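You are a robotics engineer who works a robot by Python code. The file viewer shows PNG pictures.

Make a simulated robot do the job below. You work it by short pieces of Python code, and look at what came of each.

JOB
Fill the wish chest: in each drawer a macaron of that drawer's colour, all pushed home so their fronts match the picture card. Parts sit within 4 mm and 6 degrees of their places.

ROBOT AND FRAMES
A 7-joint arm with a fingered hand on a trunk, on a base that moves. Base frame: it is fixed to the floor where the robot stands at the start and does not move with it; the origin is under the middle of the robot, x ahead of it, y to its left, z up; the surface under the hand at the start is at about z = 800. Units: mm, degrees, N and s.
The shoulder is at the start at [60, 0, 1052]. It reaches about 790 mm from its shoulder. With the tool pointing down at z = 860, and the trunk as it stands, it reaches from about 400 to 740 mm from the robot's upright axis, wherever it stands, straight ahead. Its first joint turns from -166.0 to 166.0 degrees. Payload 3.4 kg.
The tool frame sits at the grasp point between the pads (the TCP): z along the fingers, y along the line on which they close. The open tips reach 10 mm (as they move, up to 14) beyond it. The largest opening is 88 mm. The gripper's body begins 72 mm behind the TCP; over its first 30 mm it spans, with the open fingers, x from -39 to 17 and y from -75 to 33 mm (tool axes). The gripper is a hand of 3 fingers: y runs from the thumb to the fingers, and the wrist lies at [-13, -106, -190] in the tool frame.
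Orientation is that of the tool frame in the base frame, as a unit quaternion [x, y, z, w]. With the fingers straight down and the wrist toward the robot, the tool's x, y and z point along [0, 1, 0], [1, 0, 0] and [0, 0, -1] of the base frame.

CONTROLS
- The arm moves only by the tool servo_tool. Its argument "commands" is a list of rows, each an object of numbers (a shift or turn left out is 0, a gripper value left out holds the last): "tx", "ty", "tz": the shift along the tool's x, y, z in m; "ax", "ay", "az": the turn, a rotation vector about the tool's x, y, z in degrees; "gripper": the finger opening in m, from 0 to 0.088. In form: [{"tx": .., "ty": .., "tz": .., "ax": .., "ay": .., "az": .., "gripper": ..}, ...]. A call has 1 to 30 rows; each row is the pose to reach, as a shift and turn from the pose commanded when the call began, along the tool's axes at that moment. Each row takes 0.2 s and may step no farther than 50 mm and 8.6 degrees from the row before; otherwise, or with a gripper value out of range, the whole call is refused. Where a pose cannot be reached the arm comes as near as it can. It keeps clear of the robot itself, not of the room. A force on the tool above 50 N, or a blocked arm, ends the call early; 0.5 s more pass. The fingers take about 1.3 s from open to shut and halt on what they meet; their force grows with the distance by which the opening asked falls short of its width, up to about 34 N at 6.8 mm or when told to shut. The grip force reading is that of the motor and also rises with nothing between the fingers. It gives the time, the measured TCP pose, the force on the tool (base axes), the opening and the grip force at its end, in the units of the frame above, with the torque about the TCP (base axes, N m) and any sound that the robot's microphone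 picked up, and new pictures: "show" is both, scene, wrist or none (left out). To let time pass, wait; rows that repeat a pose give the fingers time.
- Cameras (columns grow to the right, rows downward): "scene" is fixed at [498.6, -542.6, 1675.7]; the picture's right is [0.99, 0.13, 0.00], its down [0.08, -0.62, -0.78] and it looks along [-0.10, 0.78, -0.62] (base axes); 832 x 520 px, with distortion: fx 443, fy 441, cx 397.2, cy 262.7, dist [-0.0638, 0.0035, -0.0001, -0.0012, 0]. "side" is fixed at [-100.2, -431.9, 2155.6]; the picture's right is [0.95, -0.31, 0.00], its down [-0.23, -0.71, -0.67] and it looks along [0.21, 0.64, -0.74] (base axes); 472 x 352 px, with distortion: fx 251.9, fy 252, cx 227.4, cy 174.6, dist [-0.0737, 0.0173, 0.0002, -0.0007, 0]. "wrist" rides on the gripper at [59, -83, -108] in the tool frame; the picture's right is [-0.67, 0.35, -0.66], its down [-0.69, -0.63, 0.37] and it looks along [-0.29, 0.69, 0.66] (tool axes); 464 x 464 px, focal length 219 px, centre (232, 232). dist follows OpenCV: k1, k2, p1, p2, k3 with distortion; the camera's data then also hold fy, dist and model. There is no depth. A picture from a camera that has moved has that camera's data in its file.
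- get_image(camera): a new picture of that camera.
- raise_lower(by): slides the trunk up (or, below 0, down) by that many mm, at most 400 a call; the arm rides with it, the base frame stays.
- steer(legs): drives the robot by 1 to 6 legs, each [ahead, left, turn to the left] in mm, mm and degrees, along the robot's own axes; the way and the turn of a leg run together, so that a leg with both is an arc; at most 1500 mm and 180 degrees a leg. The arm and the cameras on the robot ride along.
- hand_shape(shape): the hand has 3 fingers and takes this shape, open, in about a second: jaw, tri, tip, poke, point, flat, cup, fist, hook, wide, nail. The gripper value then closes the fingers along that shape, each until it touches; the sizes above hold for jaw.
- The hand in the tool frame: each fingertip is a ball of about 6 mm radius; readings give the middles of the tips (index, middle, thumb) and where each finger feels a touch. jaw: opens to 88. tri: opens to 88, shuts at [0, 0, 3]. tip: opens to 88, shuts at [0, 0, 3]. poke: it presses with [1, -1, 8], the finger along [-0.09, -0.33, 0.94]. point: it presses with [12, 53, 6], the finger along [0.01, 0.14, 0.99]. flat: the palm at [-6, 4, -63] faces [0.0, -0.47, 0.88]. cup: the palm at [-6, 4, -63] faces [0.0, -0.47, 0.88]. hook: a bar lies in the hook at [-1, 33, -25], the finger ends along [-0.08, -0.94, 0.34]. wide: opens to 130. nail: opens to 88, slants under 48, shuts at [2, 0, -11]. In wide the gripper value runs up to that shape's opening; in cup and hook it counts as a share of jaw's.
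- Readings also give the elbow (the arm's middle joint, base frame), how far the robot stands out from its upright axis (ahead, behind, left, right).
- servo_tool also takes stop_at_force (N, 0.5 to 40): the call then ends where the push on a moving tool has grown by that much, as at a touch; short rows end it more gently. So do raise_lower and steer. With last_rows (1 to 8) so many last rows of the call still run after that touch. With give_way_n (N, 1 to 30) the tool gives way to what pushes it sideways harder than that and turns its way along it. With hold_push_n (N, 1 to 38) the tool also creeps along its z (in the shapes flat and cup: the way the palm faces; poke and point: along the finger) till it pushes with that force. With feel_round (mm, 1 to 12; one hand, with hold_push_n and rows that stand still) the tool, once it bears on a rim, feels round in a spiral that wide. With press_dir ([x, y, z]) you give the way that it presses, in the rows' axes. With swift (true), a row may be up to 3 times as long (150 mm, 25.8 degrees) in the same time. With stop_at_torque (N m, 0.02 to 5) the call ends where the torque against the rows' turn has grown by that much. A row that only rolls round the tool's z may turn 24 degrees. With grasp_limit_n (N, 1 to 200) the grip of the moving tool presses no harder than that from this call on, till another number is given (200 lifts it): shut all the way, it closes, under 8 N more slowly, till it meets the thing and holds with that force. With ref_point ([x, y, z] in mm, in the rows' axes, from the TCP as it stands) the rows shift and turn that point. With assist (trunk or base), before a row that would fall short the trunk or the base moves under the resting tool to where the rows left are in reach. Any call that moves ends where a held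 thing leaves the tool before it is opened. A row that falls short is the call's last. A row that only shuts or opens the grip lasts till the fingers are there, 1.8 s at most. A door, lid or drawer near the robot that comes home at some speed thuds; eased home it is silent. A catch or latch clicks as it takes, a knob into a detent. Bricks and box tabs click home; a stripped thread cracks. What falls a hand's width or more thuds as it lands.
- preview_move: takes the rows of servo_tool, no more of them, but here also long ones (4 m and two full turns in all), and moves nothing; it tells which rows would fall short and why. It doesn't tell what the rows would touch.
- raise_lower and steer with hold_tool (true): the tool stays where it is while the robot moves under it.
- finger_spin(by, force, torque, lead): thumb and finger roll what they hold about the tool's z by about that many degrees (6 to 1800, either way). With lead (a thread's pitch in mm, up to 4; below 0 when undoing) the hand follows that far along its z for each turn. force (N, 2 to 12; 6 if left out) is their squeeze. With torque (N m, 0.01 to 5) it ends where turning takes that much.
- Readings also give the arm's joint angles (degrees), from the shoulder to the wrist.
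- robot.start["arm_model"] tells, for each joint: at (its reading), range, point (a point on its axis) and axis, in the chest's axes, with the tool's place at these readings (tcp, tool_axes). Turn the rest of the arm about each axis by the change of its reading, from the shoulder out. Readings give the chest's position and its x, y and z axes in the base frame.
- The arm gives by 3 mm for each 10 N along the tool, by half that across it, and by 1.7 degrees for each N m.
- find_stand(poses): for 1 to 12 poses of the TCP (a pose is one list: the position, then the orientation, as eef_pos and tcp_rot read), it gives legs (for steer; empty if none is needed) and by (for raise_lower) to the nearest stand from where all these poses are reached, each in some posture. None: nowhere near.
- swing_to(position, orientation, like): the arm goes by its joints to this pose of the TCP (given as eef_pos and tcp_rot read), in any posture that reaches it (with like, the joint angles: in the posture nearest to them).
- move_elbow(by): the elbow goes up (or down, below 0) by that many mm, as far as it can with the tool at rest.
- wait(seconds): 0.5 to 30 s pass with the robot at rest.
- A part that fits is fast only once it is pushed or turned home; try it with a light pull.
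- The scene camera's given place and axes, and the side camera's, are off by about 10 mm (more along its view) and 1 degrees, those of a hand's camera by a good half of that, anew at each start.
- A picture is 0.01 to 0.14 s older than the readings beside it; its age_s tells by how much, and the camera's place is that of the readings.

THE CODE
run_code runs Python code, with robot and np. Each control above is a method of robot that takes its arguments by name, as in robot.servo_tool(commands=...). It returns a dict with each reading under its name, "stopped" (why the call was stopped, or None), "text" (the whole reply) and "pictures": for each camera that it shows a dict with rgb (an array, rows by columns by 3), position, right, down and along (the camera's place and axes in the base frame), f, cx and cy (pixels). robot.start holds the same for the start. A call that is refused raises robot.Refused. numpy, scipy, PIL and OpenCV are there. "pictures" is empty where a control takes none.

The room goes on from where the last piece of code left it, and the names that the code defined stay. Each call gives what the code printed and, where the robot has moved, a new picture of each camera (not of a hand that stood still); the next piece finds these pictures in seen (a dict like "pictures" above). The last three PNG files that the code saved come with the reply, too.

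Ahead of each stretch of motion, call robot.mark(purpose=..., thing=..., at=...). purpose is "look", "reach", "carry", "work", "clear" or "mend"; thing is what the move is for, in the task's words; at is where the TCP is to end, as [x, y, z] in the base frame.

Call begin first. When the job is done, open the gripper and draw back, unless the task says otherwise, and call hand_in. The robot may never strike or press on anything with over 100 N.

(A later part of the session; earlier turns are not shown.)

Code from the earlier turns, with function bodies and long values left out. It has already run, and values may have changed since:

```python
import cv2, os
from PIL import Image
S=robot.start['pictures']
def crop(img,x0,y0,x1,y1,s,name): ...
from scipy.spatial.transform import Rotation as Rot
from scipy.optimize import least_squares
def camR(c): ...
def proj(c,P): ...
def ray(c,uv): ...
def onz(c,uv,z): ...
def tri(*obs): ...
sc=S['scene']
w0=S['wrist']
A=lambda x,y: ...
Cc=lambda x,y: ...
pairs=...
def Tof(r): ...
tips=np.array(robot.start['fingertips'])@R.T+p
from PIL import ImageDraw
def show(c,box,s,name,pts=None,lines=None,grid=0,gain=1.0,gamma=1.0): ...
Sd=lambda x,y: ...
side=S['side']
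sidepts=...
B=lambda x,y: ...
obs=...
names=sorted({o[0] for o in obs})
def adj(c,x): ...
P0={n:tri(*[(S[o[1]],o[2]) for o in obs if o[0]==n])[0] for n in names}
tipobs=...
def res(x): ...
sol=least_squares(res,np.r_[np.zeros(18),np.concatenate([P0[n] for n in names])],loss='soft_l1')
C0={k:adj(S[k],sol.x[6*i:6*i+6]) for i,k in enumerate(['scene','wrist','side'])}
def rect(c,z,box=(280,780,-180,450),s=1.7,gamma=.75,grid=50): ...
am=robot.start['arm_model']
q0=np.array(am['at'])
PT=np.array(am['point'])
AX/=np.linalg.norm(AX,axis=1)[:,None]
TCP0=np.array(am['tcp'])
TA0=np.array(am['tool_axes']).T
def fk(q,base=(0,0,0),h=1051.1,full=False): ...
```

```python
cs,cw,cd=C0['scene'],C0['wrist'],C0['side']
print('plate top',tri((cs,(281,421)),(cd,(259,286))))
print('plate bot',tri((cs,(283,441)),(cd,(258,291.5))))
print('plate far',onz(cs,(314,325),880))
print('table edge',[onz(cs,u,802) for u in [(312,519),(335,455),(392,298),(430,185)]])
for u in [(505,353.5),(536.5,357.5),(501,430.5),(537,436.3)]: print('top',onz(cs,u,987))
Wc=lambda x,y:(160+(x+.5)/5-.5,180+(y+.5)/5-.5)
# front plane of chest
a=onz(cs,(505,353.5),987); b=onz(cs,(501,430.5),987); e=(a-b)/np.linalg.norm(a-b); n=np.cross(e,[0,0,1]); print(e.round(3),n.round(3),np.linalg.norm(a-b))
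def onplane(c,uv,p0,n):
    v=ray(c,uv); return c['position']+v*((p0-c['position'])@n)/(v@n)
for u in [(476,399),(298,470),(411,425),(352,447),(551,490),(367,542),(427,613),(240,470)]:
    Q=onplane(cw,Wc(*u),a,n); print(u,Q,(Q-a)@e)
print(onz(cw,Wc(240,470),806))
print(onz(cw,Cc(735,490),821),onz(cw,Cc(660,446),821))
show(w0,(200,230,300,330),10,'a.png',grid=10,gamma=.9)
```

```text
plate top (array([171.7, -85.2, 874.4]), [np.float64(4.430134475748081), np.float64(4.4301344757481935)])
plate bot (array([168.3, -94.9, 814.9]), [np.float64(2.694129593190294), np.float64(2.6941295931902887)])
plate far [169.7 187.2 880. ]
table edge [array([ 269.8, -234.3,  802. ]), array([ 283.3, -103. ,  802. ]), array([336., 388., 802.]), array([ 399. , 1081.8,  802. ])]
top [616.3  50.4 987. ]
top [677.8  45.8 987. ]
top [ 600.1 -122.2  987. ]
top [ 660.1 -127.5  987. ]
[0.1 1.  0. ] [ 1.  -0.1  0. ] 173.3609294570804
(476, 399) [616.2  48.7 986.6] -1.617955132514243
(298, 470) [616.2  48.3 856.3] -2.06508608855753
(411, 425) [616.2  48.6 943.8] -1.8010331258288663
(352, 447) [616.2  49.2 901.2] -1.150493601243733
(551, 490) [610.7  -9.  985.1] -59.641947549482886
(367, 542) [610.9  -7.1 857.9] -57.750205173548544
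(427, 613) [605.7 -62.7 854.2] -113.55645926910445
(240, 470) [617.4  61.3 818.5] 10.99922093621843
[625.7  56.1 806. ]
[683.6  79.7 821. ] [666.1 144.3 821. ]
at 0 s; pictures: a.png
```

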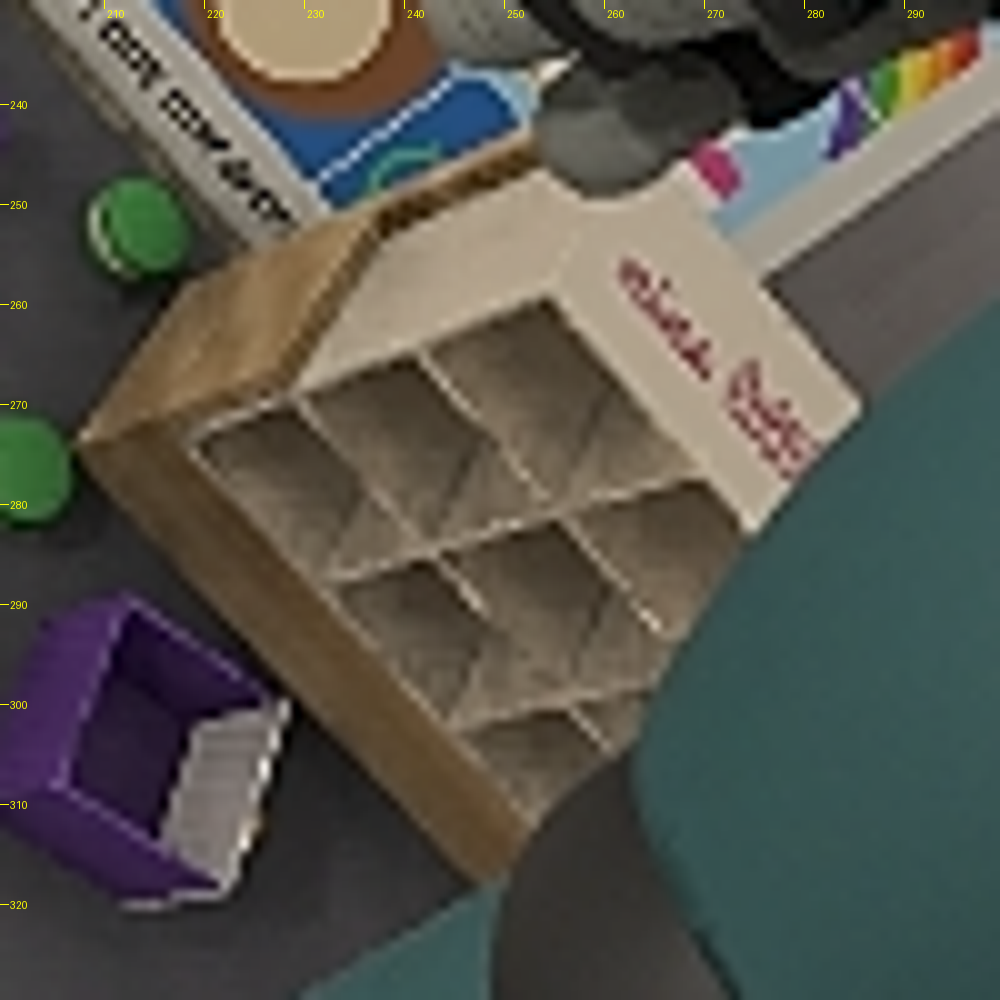

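```python
import time, pickle
from scipy.spatial.transform import Slerp
ST={'r':robot.start,'grip':88.0}
LOG=[]   # wrist pictures with readings
LOG.append({'name':'start','pic':S['wrist'],'p':Tof(robot.start)[0],'R':Tof(robot.start)[1],'r':robot.start})
def Rdown(psi):
    c,s=np.cos(np.radians(psi)),np.sin(np.radians(psi))
    return np.array([[-s,c,0],[c,s,0],[0,0,-1.]]).T
def rax(v,a): 
    v=np.array(v,float); return Rot.from_rotvec(v/np.linalg.norm(v)*np.radians(a)).as_matrix()
def ang(Ra,Rb): return np.degrees(Rot.from_matrix(Ra.T@Rb).magnitude())
def cur(): return Tof(ST['r'])
def mkpath(wps,v=42,w=7.6,blend=35,ease=True,start=None,vend=None):
    """wps: list of dict(p,R,g,v(optional speed cap on that leg),b(blend radius)); returns list of (p,R,g)"""
    p0,R0=start if start is not None else cur()
    W=[dict(p=np.array(p0,float),R=R0,g=ST['grip'])]
    for k in wps:
        W.append(dict(p=np.array(k.get('p',W[-1]['p']),float),R=k.get('R',W[-1]['R']),g=k.get('g',W[-1]['g']),v=k.get('v',v),b=k.get('b',blend)))
    n=len(W)-1
    L=[max(np.linalg.norm(W[i+1]['p']-W[i]['p']),ang(W[i]['R'],W[i+1]['R'])*v/w,1e-3) for i in range(n)]
    cs=np.r_[0,np.cumsum(L)]
    def lin(s):
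        i=int(np.clip(np.searchsorted(cs,s,side='right')-1,0,n-1)); u=np.clip((s-cs[i])/L[i],0,1)
        rv=Rot.from_matrix(W[i]['R'].T@W[i+1]['R']).as_rotvec()
        return W[i]['p']*(1-u)+W[i+1]['p']*u, W[i]['R']@Rot.from_rotvec(rv*u).as_matrix(), W[i]['g']*(1-u)+W[i+1]['g']*u, W[i+1]['v']
    def mix(a,b,u):
        rv=Rot.from_matrix(a[1].T@b[1]).as_rotvec()
        return a[0]*(1-u)+b[0]*u, a[1]@Rot.from_rotvec(rv*u).as_matrix()
    def at(s):
        o=lin(s)
        for i in range(1,n):
            b=min(W[i]['b'],L[i-1]/2,L[i]/2)
            if b>0 and abs(s-cs[i])<b:
                u=(s-cs[i]+b)/(2*b); m=lin(cs[i]); q=mix(mix(lin(cs[i]-b),m,u),mix(m,lin(cs[i]+b),u),u)
                return q[0],q[1],o[2],o[3]
        return o
    ss=np.linspace(0,cs[-1],400); ds=ss[1]; vv=np.array([lin(s)[3] for s in ss],float)
    acc=16.
    if ease: vv[0]=min(vv[0],6); vv[-1]=min(vv[-1],vend or 4)
    for i in range(1,400): vv[i]=min(vv[i],np.sqrt(vv[i-1]**2+2*acc*ds))
    for i in range(398,-1,-1): vv[i]=min(vv[i],np.sqrt(vv[i+1]**2+2*acc*ds))
    tt=np.r_[0,np.cumsum(ds*2/(vv[1:]+vv[:-1]))]; N=max(1,int(np.ceil(tt[-1])))
    return [at(np.interp(tt[-1]*(k+1)/N,tt,ss))[:3] for k in range(N)]
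def torows(path,base=None):
    p0,R0=base if base is not None else cur(); rows=[]
    for p,R,g in path:
        t=R0.T@(p-p0)/1000; a=np.degrees(Rot.from_matrix(R0.T@R).as_rotvec())
        rows.append(dict(tx=float(t[0]),ty=float(t[1]),tz=float(t[2]),ax=float(a[0]),ay=float(a[1]),az=float(a[2]),gripper=float(np.clip(g,0,88)/1000)))
    return rows
def rep(r):
    print('t',r['t'],'pos',r['eef_pos'],'F',r['ft_force'],'w',r['gripper_width'],'ff',r['finger_force'],'q',r['joint angles'],'STOP' if r['stopped'] else '',r['stopped'] or '',{k:r[k] for k in r if 'sound' in k or 'touch' in k or 'heard' in k})
def run(path,name=None,**kw):
    base=cur()
    for i in range(0,len(path),30):
        ch=path[i:i+30]; last=i+30>=len(path)
        r=robot.servo_tool(commands=torows(ch,base),**({'show':'wrist'} if (name and last) else {}),**kw)
        ST['r']=r; ST['grip']=ch[-1][2]; base=ch[-1][:2]
        if r['stopped']: break
    rep(r)
    if name and r['pictures']:
        LOG.append({'name':name,'pic':r['pictures']['wrist'],'p':cur()[0],'R':cur()[1],'r':r})
    return r
def prev(path):
    k=max(1,int(np.ceil(len(path)/30))); P=path[::-1][::k][::-1]
    r=robot.preview_move(commands=torows(P)); print(r['text']); return r
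path=mkpath([dict(p=[540,266,900],R=Rdown(15),g=44),dict(p=[540,266,816]),dict(p=[540,266,890]),dict(p=[381,160,890],R=Rdown(-2)),dict(p=[381,160,830])])
print(len(path)); r=prev(path); print(r.keys())
```

```text
21
every row is in reach
fingertips at the last pose, as now bent (base frame): [[431.0, 163.0, 829.0], [431.0, 149.0, 828.0], [332.0, 161.0, 830.0]]
dict_keys(['stopped', 'text', 'every row is in reach', 'fingertips at the last pose, as now bent (base frame)', 'pictures'])
at 0 s; pictures: scene, wrist, side
```

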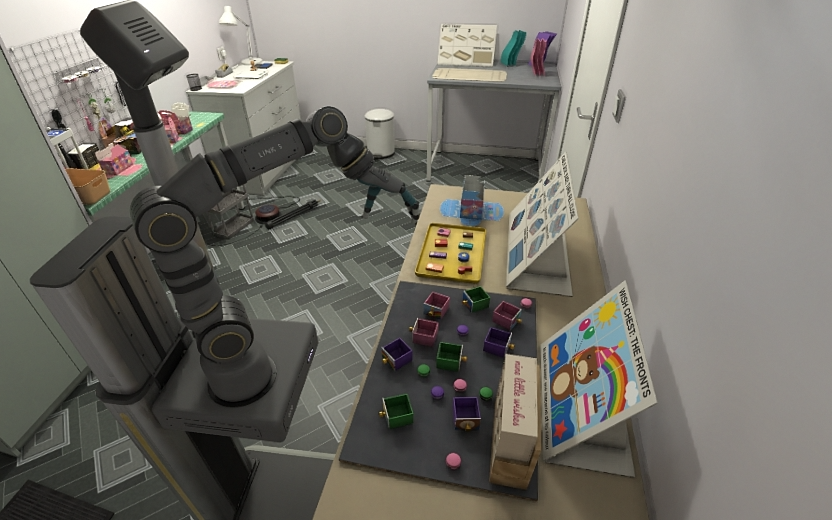

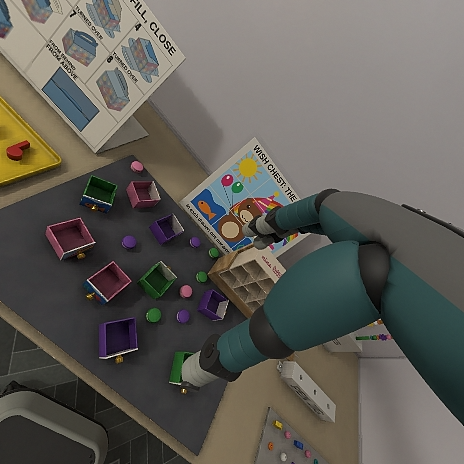

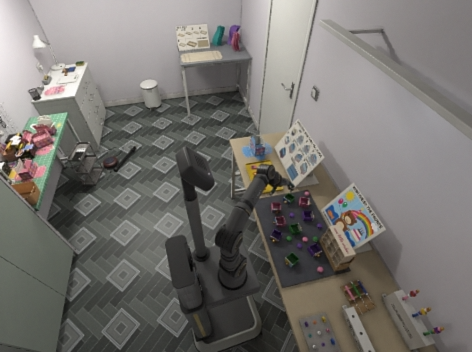

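```python
robot.mark(purpose='reach',thing='purple macaron',at=[540,266,816])
r=robot.hand_shape(shape='tip'); ST['r']=r; print(r['text'])
r=run(mkpath([dict(p=[540,266,950],R=Rdown(10),g=44,b=60),dict(p=[540,266,875])]),name='h_p1')
print(r['text'])
```

```text
t: 0.9
eef_pos: [370.1, 202.8, 1199.7]
tcp_rot: [0.707, 0.707, 0.0, 0.001]
ft_force: [-0.2, -0.2, 0.6]
wrist_torque: [0.02, -0.02, 0.02]
gripper_width: 87.9
finger_force: 0.1
shape: tip
fingertips: [[1.1, 49.1, 2.3], [-7.5, -3.6, -35.7], [-0.5, -49.5, 0.9]]
joint angles: [-34.4, -12.8, 6.9, 94.8, -23.5, 70.3, 43.9]
elbow: [35.8, -11.8, 1313.8]
trunk travel left (down, up): [-525.0, 65.0]
robot x, y, heading: [-1.4, 1.2, -0.2]
stands out: [426.0, 245.0, 281.0, 237.0]
chest position: [-0.4, -0.1, 1051.1]
chest axes: [[1.0, 0.0, 0.0007], [0.0, 1.0, -0.0008], [-0.0007, 0.0008, 1.0]]
t 4.8 pos [541.0, 265.8, 876.2] F [-0.3, 0.2, 0.7] w 43.3 ff 0.0 q [-34.5, 37.0, -3.6, 92.9, -35.7, 18.5, 53.2]   {}
t: 4.8
eef_pos: [541.0, 265.8, 876.2]
tcp_rot: [0.642, 0.767, 0.002, -0.002]
ft_force: [-0.3, 0.2, 0.7]
wrist_torque: [-0.02, 0.01, 0.02]
gripper_width: 43.3
finger_force: 0.0
shape: tip
fingertips: [[-0.3, 27.8, 3.0], [-6.6, -3.1, -40.5], [0.3, -28.9, 2.9]]
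joint angles: [-34.5, 37.0, -3.6, 92.9, -35.7, 18.5, 53.2]
elbow: [211.7, 101.5, 1238.6]
joints allow a turn about the tool's z of: [80.0, -110.0]
trunk travel left (down, up): [-525.0, 65.0]
robot x, y, heading: [-1.4, 1.2, -0.2]
stands out: [585.0, 245.0, 323.0, 237.0]
chest position: [-0.9, 0.1, 1052.6]
chest axes: [[1.0, 0.0, 0.0001], [0.0, 1.0, -0.001], [-0.0001, 0.001, 1.0]]
at 5 s; pictures: scene, wrist, side
```

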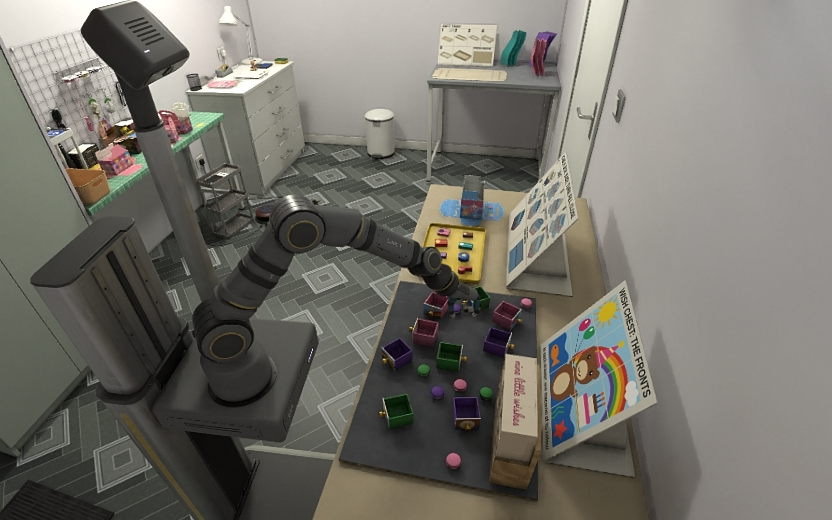

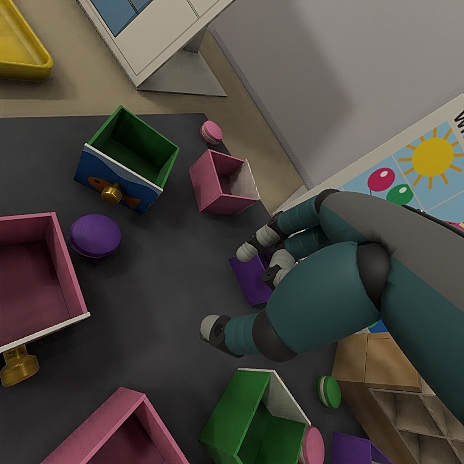

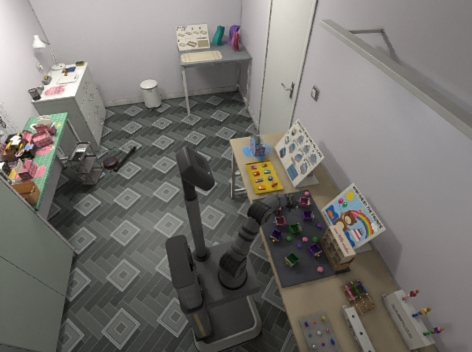

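```python
def withcal(pic,ref): 
    c=dict(ref); c['rgb']=pic['rgb']; return c
s1=withcal(seen['scene'],C0['scene'])
im1=show(sc,(370,270,560,480),4,None,gamma=.7); im2=show(s1,(370,270,560,480),4,None,gamma=.7)
im=Image.new('RGB',(im1.width*2,im1.height)); im.paste(im1,(0,0)); im.paste(im2,(im1.width,0)); im.save('a.png')
show(seen['wrist'],(0,80,464,464),2.4,'b.png',gamma=.6,grid=20)
print(onz(s1,(457,309),821))
print({k:v for k,v in seen['wrist'].items() if k!='rgb'})
```

```text
[523.8 340.7 821. ]
{'position': array([447.5, 307.8, 984.1]), 'right': array([ 0.5, -0.6,  0.7]), 'down': array([-0.5, -0.8, -0.4]), 'along': array([ 0.7, -0.2, -0.7]), 'f': 219.2, 'cx': 232.0, 'cy': 232.0, 'age_s': 0.035}
at 5 s; pictures: a.png, b.png
```

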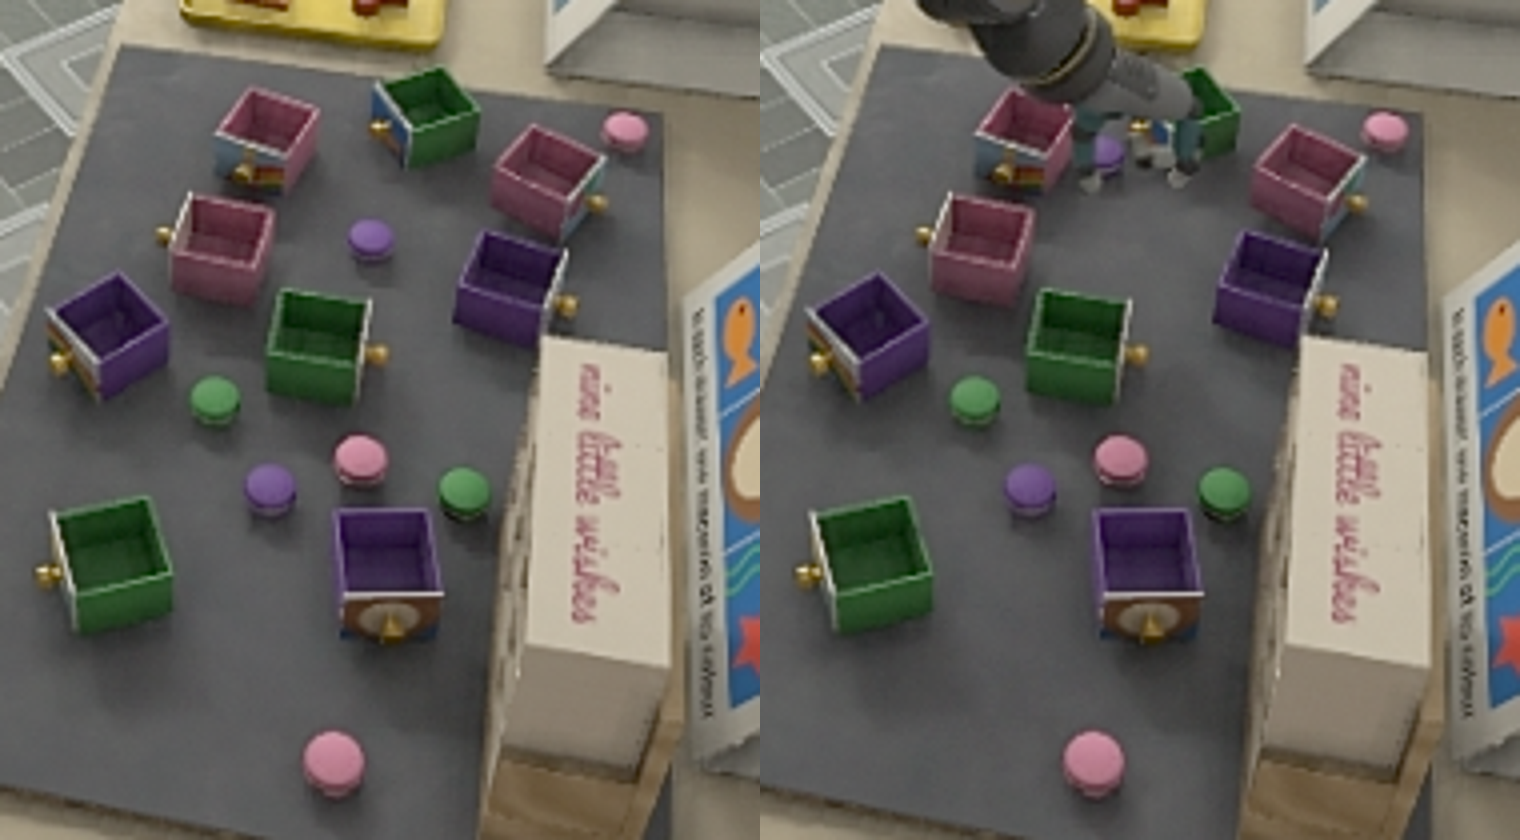

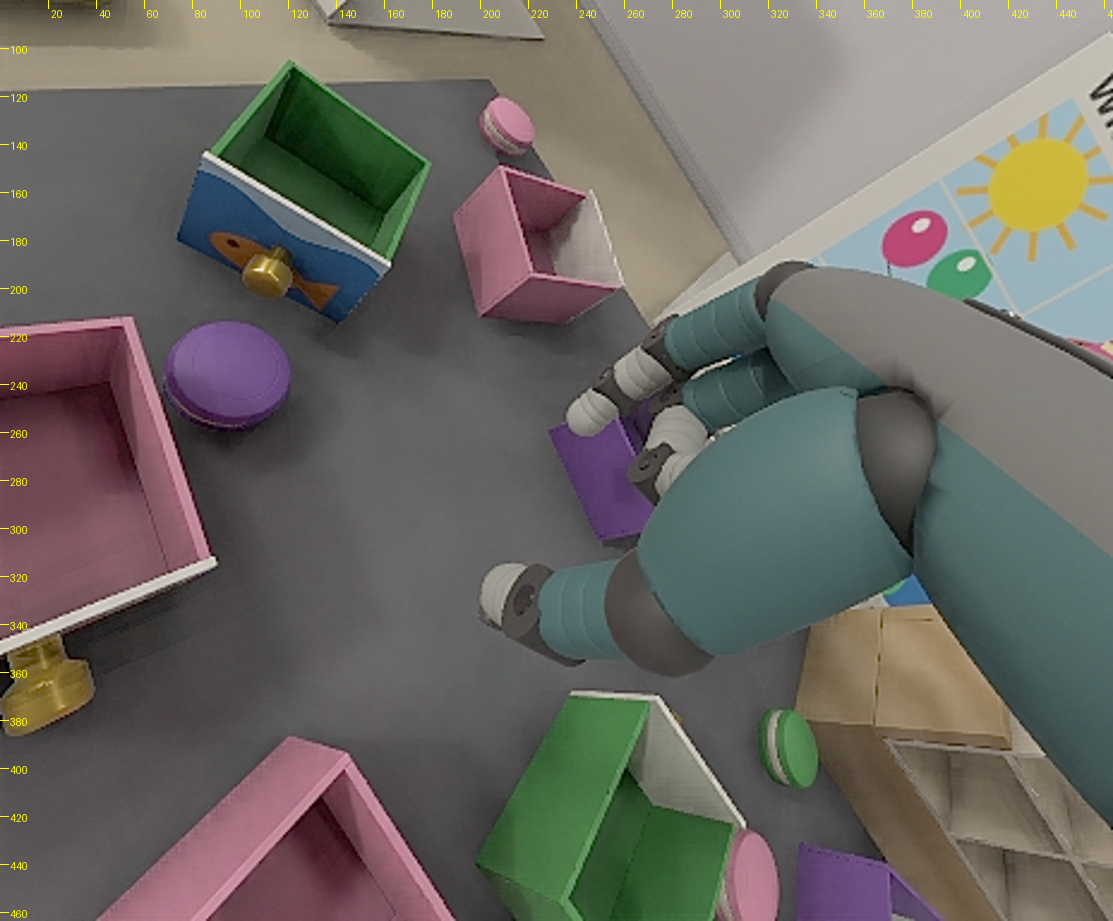

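```python
w1=LOG[-1]['pic']
show(w1,(60,95,270,275),6,'a.png',gamma=.6,grid=10)
show(w1,(190,300,464,464),4.5,'b.png',gamma=.6,grid=10)
show(w0,(70,145,190,260),10,'c.png',gamma=.6,grid=10)
```

```text
at 5 s; pictures: a.png, b.png, c.png
```

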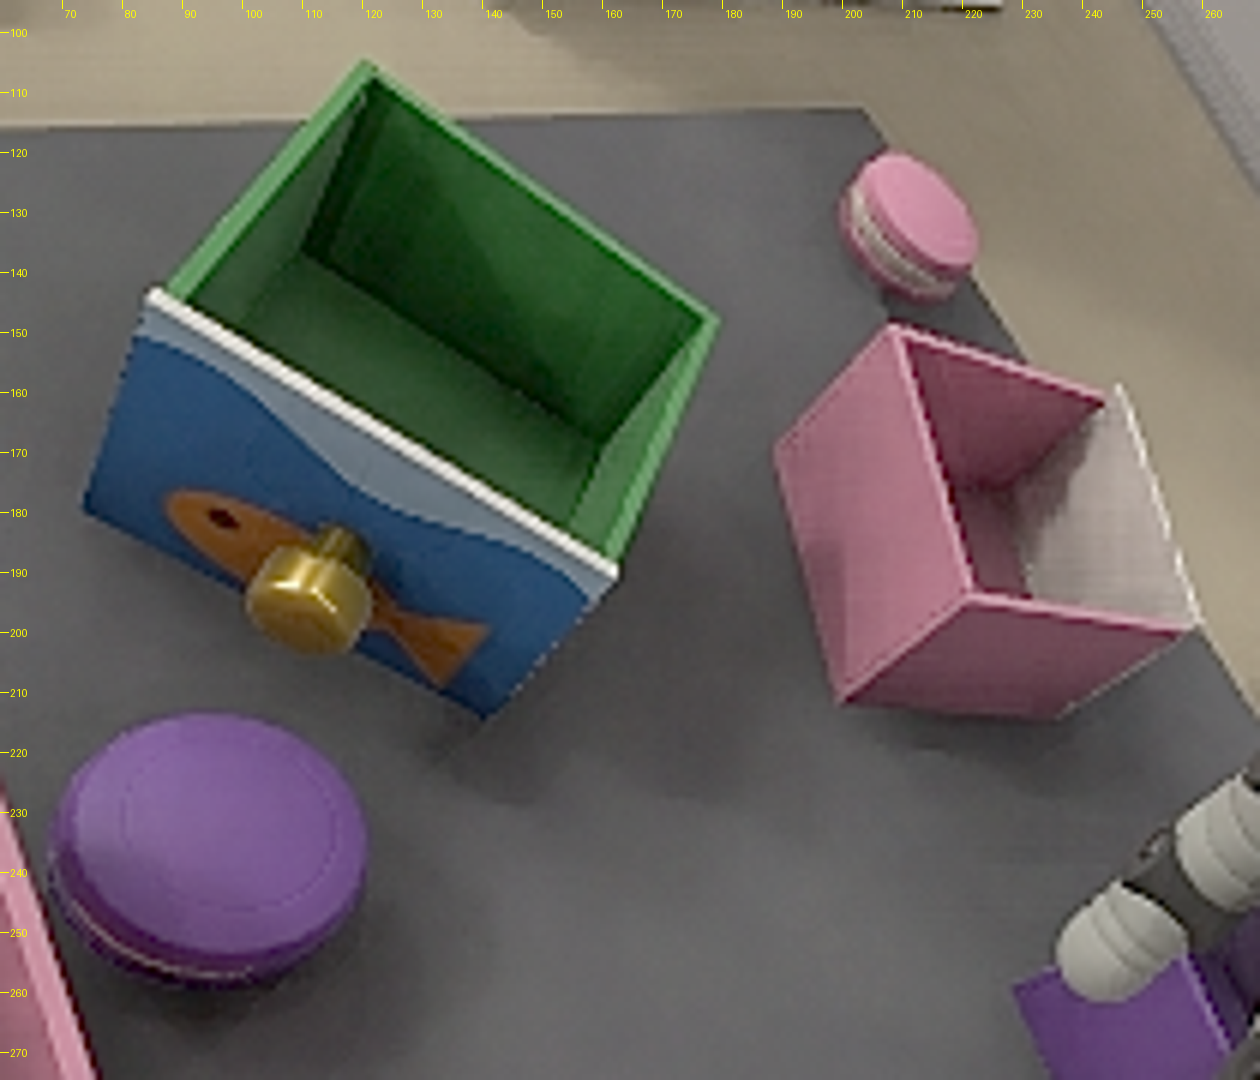

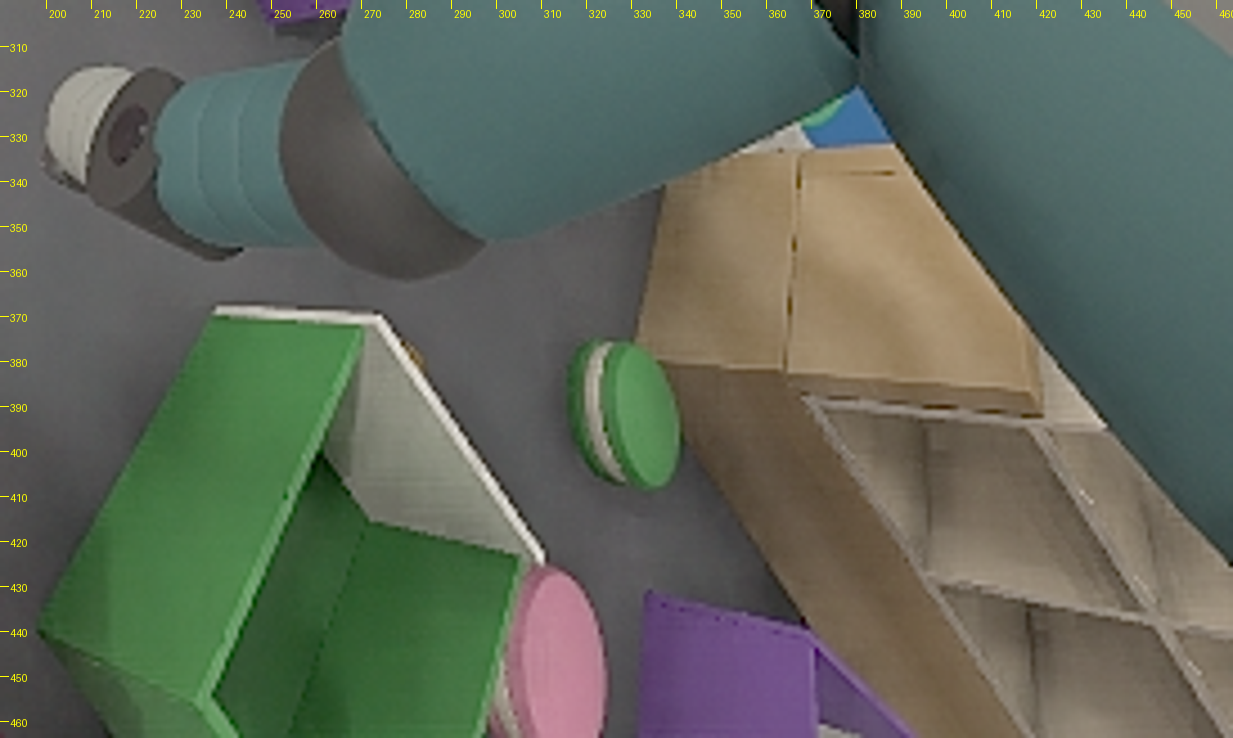

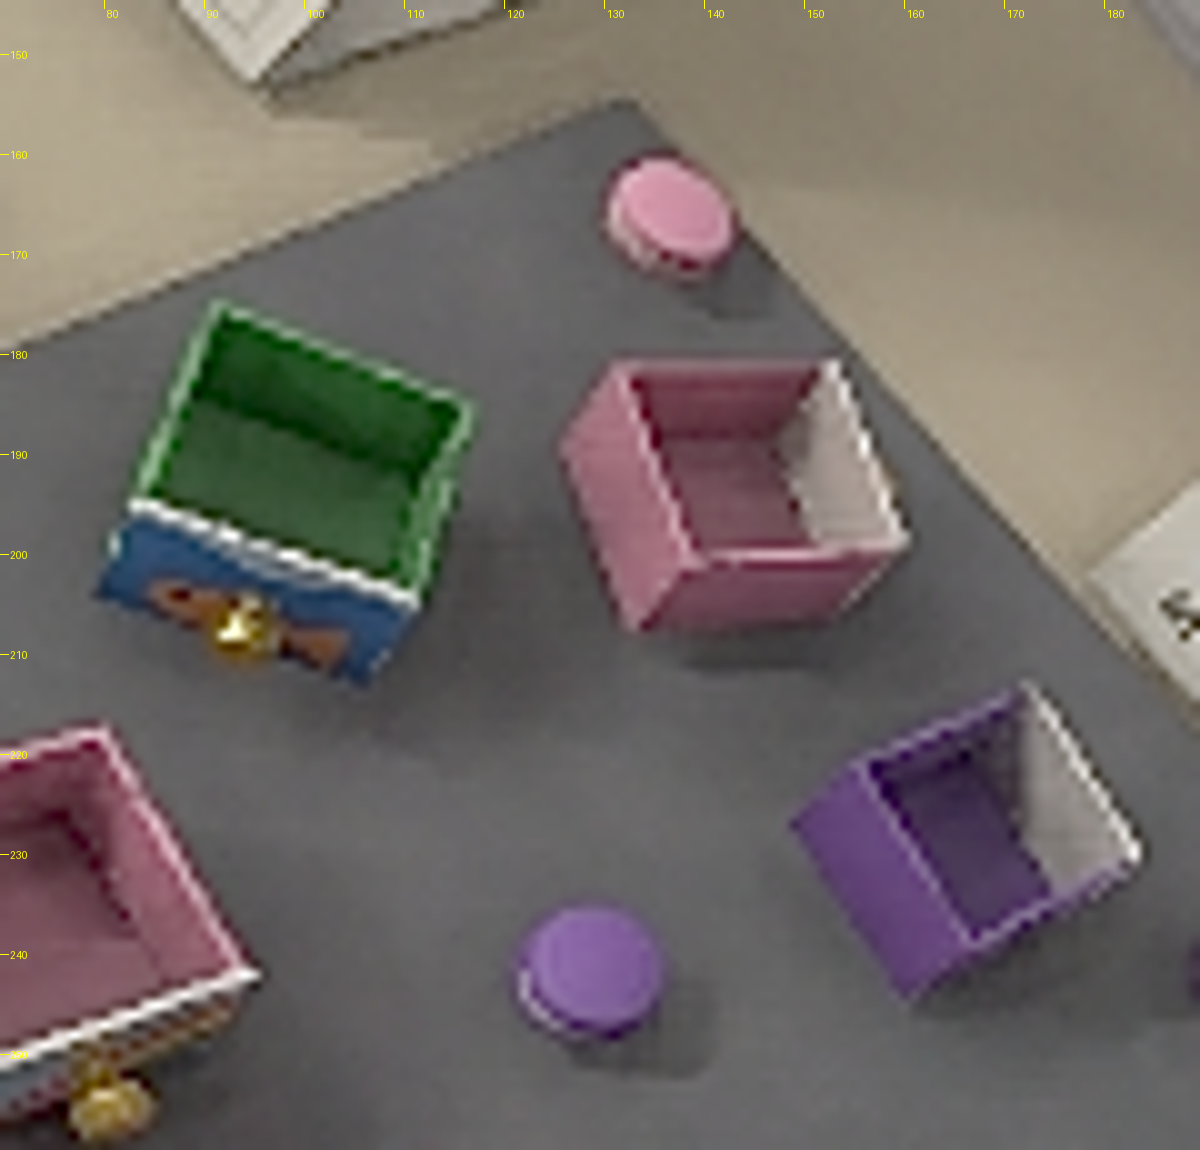

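```python
# hand-eye: nominal camera in tool frame
def camtool(e):
    c=e['pic']; return e['R'].T@(c['position']-e['p']), camR(c)@e['R']
for e in LOG: print(camtool(e)[0], camtool(e)[1].round(4).tolist())
CP0,CR0=camtool(LOG[0])
def wcam(e,he,dp=None):
    # tool pose recovered from the picture's own camera data, then the corrected mount
    c=e['pic']; Rt=camR(c).T@CR0; pt=c['position']-Rt@CP0
    if dp is not None: pt=pt+dp[:3]; Rt=Rot.from_rotvec(np.radians(dp[3:])).as_matrix()@Rt
    M=CR0@Rot.from_rotvec(np.radians(he[3:6])).as_matrix().T@Rt.T
    o=dict(c); o['position']=pt+Rt@(CP0+he[:3]); o['right'],o['down'],o['along']=M; o['tp']=pt; o['tR']=Rt
    return o
def Rz(a): 
    c,s=np.cos(np.radians(a)),np.sin(np.radians(a)); return np.array([[c,-s,0],[s,c,0],[0,0,1.]])
G=dict(zm=806.,D=55.,Wb=51.,Hb=39.,Wp=54.,Hp=41.,tp=1.6,kl=15.,kh=21.,cx=608.,cy=-36.,cpsi=-5.5,cz=856.,py=56.5,pz=43.,cd=61.)
def dloc(n,g):
    s={'L':1,'R':-1}.get(n[-1],0)
    if n[:2]=='FT': return (0,s*g['Wp']/2,g['Hp'])
    if n[:2]=='IT': return (g['tp'],s*g['Wp']/2,g['Hp'])
    if n[:2]=='MT': return (g['tp']/2,s*g['Wp']/2,g['Hp'])
    if n[:2]=='FB': return (0,s*g['Wp']/2,0)
    if n[:2]=='BT': return (g['D'],s*g['Wb']/2,g['Hb'])
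    if n[:2]=='BB': return (g['D'],s*g['Wb']/2,0)
    if n=='K': return (-g['kl'],0,g['kh'])
def dpt(d,loc,g): return np.array([d[0],d[1],g['zm']])+np.array(loc,float)@Rz(d[2]).T
def cpt(loc,g): return np.array([g['cx'],g['cy'],g['cz']])+np.array(loc,float)@Rz(g['cpsi']).T
rc=lambda u,v:np.array([780-v/1.7,450-u/1.7])
DR={}
for k,(b1,b2,f1,f2) in dict(fish=((63,328),(137,289),(180,366),(103,409)),pinkL=((156,477),(124,556),(243,506),(209,590)),star=((322,519),(411,531),(307,610),(398,625)),purpL=((424,684),(495,620),(482,746),(558,682)),greenN=((710,617),(790,583),(738,702),(820,670)),purpN=((697,355),(705,440),(790,340),(798,428)),greenM=((435,503),(522,510),(443,410),(534,416)),purpR=((332,288),(414,312),(356,201),(441,226)),pinkR=((158,226),(232,273),(203,146),(279,191))).items():
    b=(rc(*b1)+rc(*b2))/2; f=(rc(*f1)+rc(*f2))/2; DR[k]=np.array([f[0],f[1],np.degrees(np.arctan2(*(b-f)[::-1]))]); print(k,DR[k],np.linalg.norm(b-f).round(1))
Z=lambda x0,y0,s:(lambda x,y:(x0+(x+.5)/s-.5,y0+(y+.5)/s-.5))
a1=Z(60,95,6); b1=Z(190,300,4.5); c0=Z(70,145,10); d0=Z(200,230,10); e1=Z(0,80,2.4); sC=Z(470,340,7)
OB=[] # (view, kind, name, sub, uv, sigma)
for n,u in dict(FTL=(146,298),FTR=(616,580),FBL=(82,511),FBR=(486,719),BTL=(364,59),BTR=(720,320)).items(): OB.append((1,'d','fish',n,a1(*u),.4))
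for n,u in dict(BTR=(888,324),BBR=(774,453),BBL=(836,703),BTL=(968,600),FTR=(1123,384),FTL=(1200,624)).items(): OB.append((1,'d','pinkR',n,a1(*u),.5))
OB.append((1,'d','purpR','BBR',a1(1013,988),.4)); OB.append((1,'d','purpR','BBL',e1(603,542),.6))
for n,u in dict(FBR=(216,306),FTR=(382,314),FTL=(546,560),BBR=(38,630),BTR=(194,699)).items(): OB.append((1,'d','greenM',n,b1(*u),.5))
OB+=[(1,'d','purpN','BBL',b1(647,592),.5),(1,'d','purpN','BTL',b1(812,630),.6),(1,'d','pinkL','BTR',e1(133,317),.6),(1,'d','pinkL','FTR',e1(218,565),.6),(1,'d','star','BTL',e1(349,753),.6),(1,'d','star','BBL',e1(290,737),.6)]
for n,u in dict(FTL=(128,512),FTR=(418,614),FBL=(97,596),FBR=(368,688),BTL=(215,298),BTR=(477,400)).items(): OB.append((0,'d','fish',n,c0(*u),.4))
for n,u in dict(BTR=(616,362),BBR=(560,446),BBL=(628,634),BTL=(690,564),FTR=(836,360),FTL=(910,543)).items(): OB.append((0,'d','pinkR',n,c0(*u),.4))
for n,u in dict(BBR=(790,824),BBL=(908,1002),BTR=(856,762),BTL=(968,951),FTR=(1032,680),FTL=(1145,855)).items(): OB.append((0,'d','purpR',n,c0(*u),.4))
OB+=[(0,'d','pinkL','BTR',c0(104,725),.4),(0,'d','pinkL','FTR',c0(263,976),.4)]
for k,dd in dict(pinkL=dict(BTL=(69,385),FTL=(124,519)),star=dict(FTL=(226,601),BTL=(333,523),BTR=(407,604),FTR=(304,693)),purpL=dict(FTL=(304,915),BTL=(304,768),BTR=(419,749),FTR=(433,879)),greenM=dict(FTR=(526,523),FTL=(589,592),BTR=(455,602),BTL=(515,666))).items():
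    for n,u in dd.items():
        if (k,n)!=('purpL','FTL'): OB.append((0,'d',k,n,Cc(*u),.7))
for k,dd in dict(star=dict(FTL=(387,242),BTL=(495,259),BTR=(475,328),FTR=(361,312)),purpL=dict(FTL=(207,388),BTL=(299,340),BTR=(361,402),FTR=(272,455)),greenN=dict(FTL=(213,641),BTL=(334,621),BTR=(366,710),FTR=(238,736)),purpN=dict(BTL=(566,635),BTR=(687,635),FTL=(578,746),FTR=(704,745)),greenM=dict(BTR=(497,362),FTR=(615,374),BTL=(483,443),FTL=(606,457)),fish=dict(FTL=(614,104),BTL=(700,85),BTR=(750,134),FTR=(658,160)),pinkL=dict(BTL=(467,110),BTR=(551,131),FTL=(419,170),FTR=(508,194)),pinkR=dict(BTR=(817,156),BTL=(767,212),FTR=(908,198),FTL=(861,252)),purpR=dict(BTR=(754,287),BTL=(722,357),FTR=(860,313))).items():
    for n,u in dd.items(): OB.append(('scene','d',k,n,A(*u),.6))
# chest grid crossings (i: 0..3 from left, j: 0..3 from bottom)
for (i,j),u in {(0,0):(188,445),(0,1):(296,398),(0,2):(418,352),(0,3):(549,295),(1,0):(328,582),(1,1):(436,552),(1,2):(562,517),(1,3):(703,477),(2,0):(455,730),(2,1):(569,705)}.items(): OB.append((0,'c',None,(i,j),d0(*u),.5))
for (i,j),u in {(0,0):(808,402),(0,1):(1034,425),(1,0):(926,583),(1,1):(1157,623)}.items(): OB.append((1,'c',None,(i,j),b1(*u),.5))
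OB+=[('scene','c',None,(0,3),(505.2,353.6),.7),('scene','c',None,(3,3),(501,430.3),.7)]
FP={'matc':np.array([747,422,806.]),'sun':np.array([845,186,992.]),'card':np.array([741,246,807.]),'cardB':np.array([700,450,806.])}
OB+=[(0,'p','matc',None,c0(630,99),.5),(1,'p','matc',None,a1(862,108),.5),('scene','p','matc',None,A(979,141),.5),(0,'p','sun',None,Cc(872,152),.5),(1,'p','sun',None,e1(1037,185),.5),('scene','p','sun',None,B(438,209),.5),(0,'p','card',None,c0(1090,575),.7),('scene','p','card',None,A(1005,372),.7),(0,'p','cardB',None,c0(256,82),.7),(1,'p','cardB',None,(138.5,84.5),1.5)]
TIPS=[(0,0,(247.5,230),1.5),(0,1,(260,241.5),1.5),(0,2,(196,371),4),(1,0,a1(1110,946),.7),(1,2,(211,327),2.5)]
HE=np.array([2,10.8,7.5,0,0,0.]); SX=sol.x[:6].copy()
def solveBA():
    global HE,SX,G,DR,FP,DP
    gk=[k for k in G if k not in('kl','kh','cd','tp')]; dk=list(DR); fk_=list(FP); vs=sorted({o[0] for o in OB if o[0]!='scene'})
    x0=np.r_[HE,SX,[G[k] for k in gk],np.concatenate([DR[k] for k in dk]),np.concatenate([FP[k] for k in fk_]),np.zeros(6*len(vs))]
    def un(x):
        i=12; g=dict(G); g.update(zip(gk,x[i:i+len(gk)])); i+=len(gk); d=dict(zip(dk,x[i:i+3*len(dk)].reshape(-1,3))); i+=3*len(dk); f=dict(zip(fk_,x[i:i+3*len(fk_)].reshape(-1,3))); i+=3*len(fk_)
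        return x[:6],x[6:12],g,d,f,dict(zip(vs,x[i:].reshape(-1,6)))
    def res(x):
        he,sx,g,d,f,dp=un(x); cams={v:wcam(LOG[v],he,dp[v]) for v in vs}; cams['scene']=adj(S['scene'],sx); r=[]
        P=np.array([dpt(d[n],dloc(s,g),g) if k=='d' else cpt((0,(1.5-s[0])*g['py'],s[1]*g['pz']),g) if k=='c' else f[n] for v,k,n,s,uv,sg in OB]); rr=np.zeros((len(OB),2))
        for v in cams:
            ii=[i for i,o in enumerate(OB) if o[0]==v]; rr[ii]=(proj(cams[v],P[ii])-np.array([OB[i][4] for i in ii]))/np.array([OB[i][5] for i in ii])[:,None]
        r=list(rr.ravel())
        for v,i,uv,sg in TIPS:
            c=cams[v]; r+=list((proj(c,c['tp']+c['tR']@np.array(LOG[v]['r']['fingertips'][i]))[0]-uv)/sg)
        for k,Q,uv in tipobs[:2]: r+=list((proj(cams['scene'],Q)[0]-uv)/1.)
        r+=list(he/np.array([7,7,7,.7,.7,.7]))+list(sx/np.array([10,10,10,1,1,1]))+[(f['matc'][2]-g['zm'])/.5]
        for v in vs: r+=list(dp[v]/np.array([.4]*3+[.08]*3))
        return np.array(r)
    s=least_squares(res,x0,loss='soft_l1',x_scale='jac',max_nfev=60); HE,SX,G,DR,FP,DP=un(s.x)
    cov=np.linalg.pinv(s.jac.T@s.jac); sd=np.sqrt(np.diag(cov))
    print('cost',s.cost,len(s.fun)); print('HE',HE.round(2).tolist(),sd[:6].round(2).tolist()); print('SX',SX.round(2).tolist()); print({k:(round(float(G[k]),2),round(float(sd[12+i]),2)) for i,k in enumerate(gk)})
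    for k in DR: print(k,DR[k])
    for i,o in enumerate(OB):
        e=s.fun[2*i:2*i+2]*o[5]
        if np.linalg.norm(e)>1.3: print('big',o[:4],e)
    print(s.fun[2*len(OB):2*len(OB)+2*len(TIPS)].reshape(-1,2))
solveBA()
```

```text
[  58.6  -84.6 -108.3] [[-0.6692, 0.3495, -0.6558], [-0.6864, -0.6288, 0.3653], [-0.2846, 0.6946, 0.6607]]
[  58.4  -84.6 -107.6] [[-0.6697, 0.3484, -0.6558], [-0.6855, -0.6296, 0.3657], [-0.2855, 0.6945, 0.6605]]
fish [552.1 366.8  27.7] 52.5
pinkL [457.6 317.1  69.9] 53.9
star [416.8 242.6  -8.6] 55.0
purpL [360.  144.1  44.3] 51.0
greenN [376.5  -8.2  18.6] 53.4
purpN [554.1 -17.1  98.3] 55.3
greenM [537.1 162.6 173.9] 55.3
purpR [654.4 215.6 163.6] 53.0
pinkR [680.9 308.2 150.4] 54.8
cost 197.03348168225293 277
HE [2.52, 9.77, 7.66, -0.14, 0.24, 0.46] [1.04, 1.24, 1.38, 0.12, 0.15, 0.33]
SX [-8.19, -13.03, 2.7, 0.3, 1.53, -0.59]
{'zm': (809.64, 1.66), 'D': (56.06, 0.28), 'Wb': (52.04, 0.32), 'Hb': (37.13, 0.43), 'Wp': (52.52, 0.32), 'Hp': (39.96, 0.42), 'cx': (607.76, 2.36), 'cy': (-40.33, 1.38), 'cpsi': (-5.77, 0.61), 'cz': (849.62, 1.72), 'py': (57.34, 0.53), 'pz': (45.22, 0.37)}
fish [552.6 364.1  28. ]
pinkL [458.  315.7  68. ]
star [416.5 242.9  -9.6]
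purpL [359.9 139.6  42.6]
greenN [375.1 -10.1  21.1]
purpN [558.2 -20.1  52.7]
greenM [536.5 160.3 172.8]
purpR [655.4 212.9 161.7]
pinkR [682.1 305.5 147.8]
big (0, 'd', 'pinkL', 'FTL') [ 2.9 -5.9]
big (0, 'd', 'star', 'FTR') [ 1.7 -1.4]
big (0, 'd', 'purpL', 'BTL') [-1.  1.]
big (0, 'd', 'greenM', 'BTR') [-0.9 -1.5]
big (0, 'd', 'greenM', 'BTL') [1.6 0. ]
big ('scene', 'd', 'star', 'BTR') [-1.3  1.4]
big ('scene', 'd', 'purpN', 'BTL') [23.2 -0.6]
big ('scene', 'd', 'purpN', 'BTR') [18.7 13.2]
big ('scene', 'd', 'purpN', 'FTL') [ 5.1 -7.4]
big ('scene', 'd', 'purpN', 'FTR') [-0.1  7.7]
big ('scene', 'd', 'greenM', 'FTL') [-1.5 -0.3]
big ('scene', 'd', 'pinkL', 'BTR') [-0.4  1.6]
[[ 0.7 -0.3]
 [-0.1 -1. ]
 [ 0.4 -0.8]
 [-0.4  1.1]
 [ 0.3 -0.4]]
at 5 s; pictures: none, as the robot has not moved
```

```python
OB=[o for o in OB if not (o[0]==0 and o[2]=='pinkL' and o[3]=='FTL')]
OB=[(o[0],o[1],o[2],o[3][:2]+'R',o[4],o[5]) if (o[0]==1 and o[2]=='purpN') else o for o in OB]
DR['purpN']=np.array([554,-17,98.])
solveBA()
def boxedges(u0,u1,v0,v1,w0_,w1_):
    E=[]
    for v in (v0,v1):
        for w in (w0_,w1_): E.append(((u0,v,w),(u1,v,w)))
    for u in (u0,u1):
        for w in (w0_,w1_): E.append(((u,v0,w),(u,v1,w)))
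        for v in (v0,v1): E.append(((u,v,w0_),(u,v,w1_)))
    return E
def dedges(g): return boxedges(g['tp'],g['D'],-g['Wb']/2,g['Wb']/2,0,g['Hb'])+boxedges(0,0,-g['Wp']/2,g['Wp']/2,0,g['Hp'])[4:8]
def cedges(g): return [((0,(1.5-i)*g['py'],0),(0,(1.5-i)*g['py'],3*g['pz'])) for i in range(4)]+[((0,-1.5*g['py'],j*g['pz']),(0,1.5*g['py'],j*g['pz'])) for j in range(4)]
def overlay(c,ds=None):
    L=[]
    segs=[(dpt(DR[k],a,G),dpt(DR[k],b,G)) for k in (DR if ds is None else ds) for a,b in dedges(G)]+[(cpt(a,G),cpt(b,G)) for a,b in cedges(G)]
    for a,b in segs:
        if min((a-c['position'])@c['along'],(b-c['position'])@c['along'])>15: L.append(proj(c,[a,b]))
    return L
c=wcam(LOG[1],HE); show(c,(0,80,464,464),3,'a.png',gamma=.6,lines=overlay(c))
c=wcam(LOG[0],HE); show(c,(30,150,290,400),5,'b.png',gamma=.6,lines=overlay(c))
c=adj(S['scene'],SX); show(c,(370,270,560,480),6,'c.png',gamma=.6,lines=overlay(c))
```

```text
cost 63.41814458656414 275
HE [2.37, 9.73, 7.88, -0.16, 0.16, 0.32] [1.01, 1.2, 1.33, 0.12, 0.13, 0.31]
SX [-9.36, -11.67, 2.86, 0.24, 1.44, -0.59]
{'zm': (809.41, 1.62), 'D': (56.05, 0.28), 'Wb': (52.12, 0.31), 'Hb': (37.16, 0.4), 'Wp': (52.46, 0.31), 'Hp': (40.11, 0.4), 'cx': (608.34, 2.26), 'cy': (-39.95, 1.36), 'cpsi': (-5.85, 0.55), 'cz': (850.09, 1.63), 'py': (57.26, 0.51), 'pz': (45.1, 0.37)}
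fish [552.4 364.   28.2]
pinkL [458.1 315.3  68.2]
star [416.7 242.5  -9.6]
purpL [360.2 139.2  42.8]
greenN [375.2 -10.   21.1]
purpN [553.2 -20.   95.8]
greenM [537.1 160.  173. ]
purpR [655.7 213.  161.8]
pinkR [682.2 305.7 147.9]
big (0, 'd', 'star', 'FTR') [ 1.7 -1.5]
big (0, 'd', 'purpL', 'BTL') [-1.2  1. ]
big (0, 'd', 'greenM', 'BTR') [-0.8 -1.5]
big (0, 'd', 'greenM', 'BTL') [1.7 0. ]
big ('scene', 'd', 'star', 'BTR') [-1.2  1.5]
big ('scene', 'd', 'pinkL', 'BTR') [-0.4  1.6]
[[ 0.8 -0.3]
 [-0.1 -0.9]
 [ 0.3 -0.8]
 [-0.4  1.2]
 [ 0.2 -0.3]]
at 5 s; pictures: a.png, b.png, c.png
```

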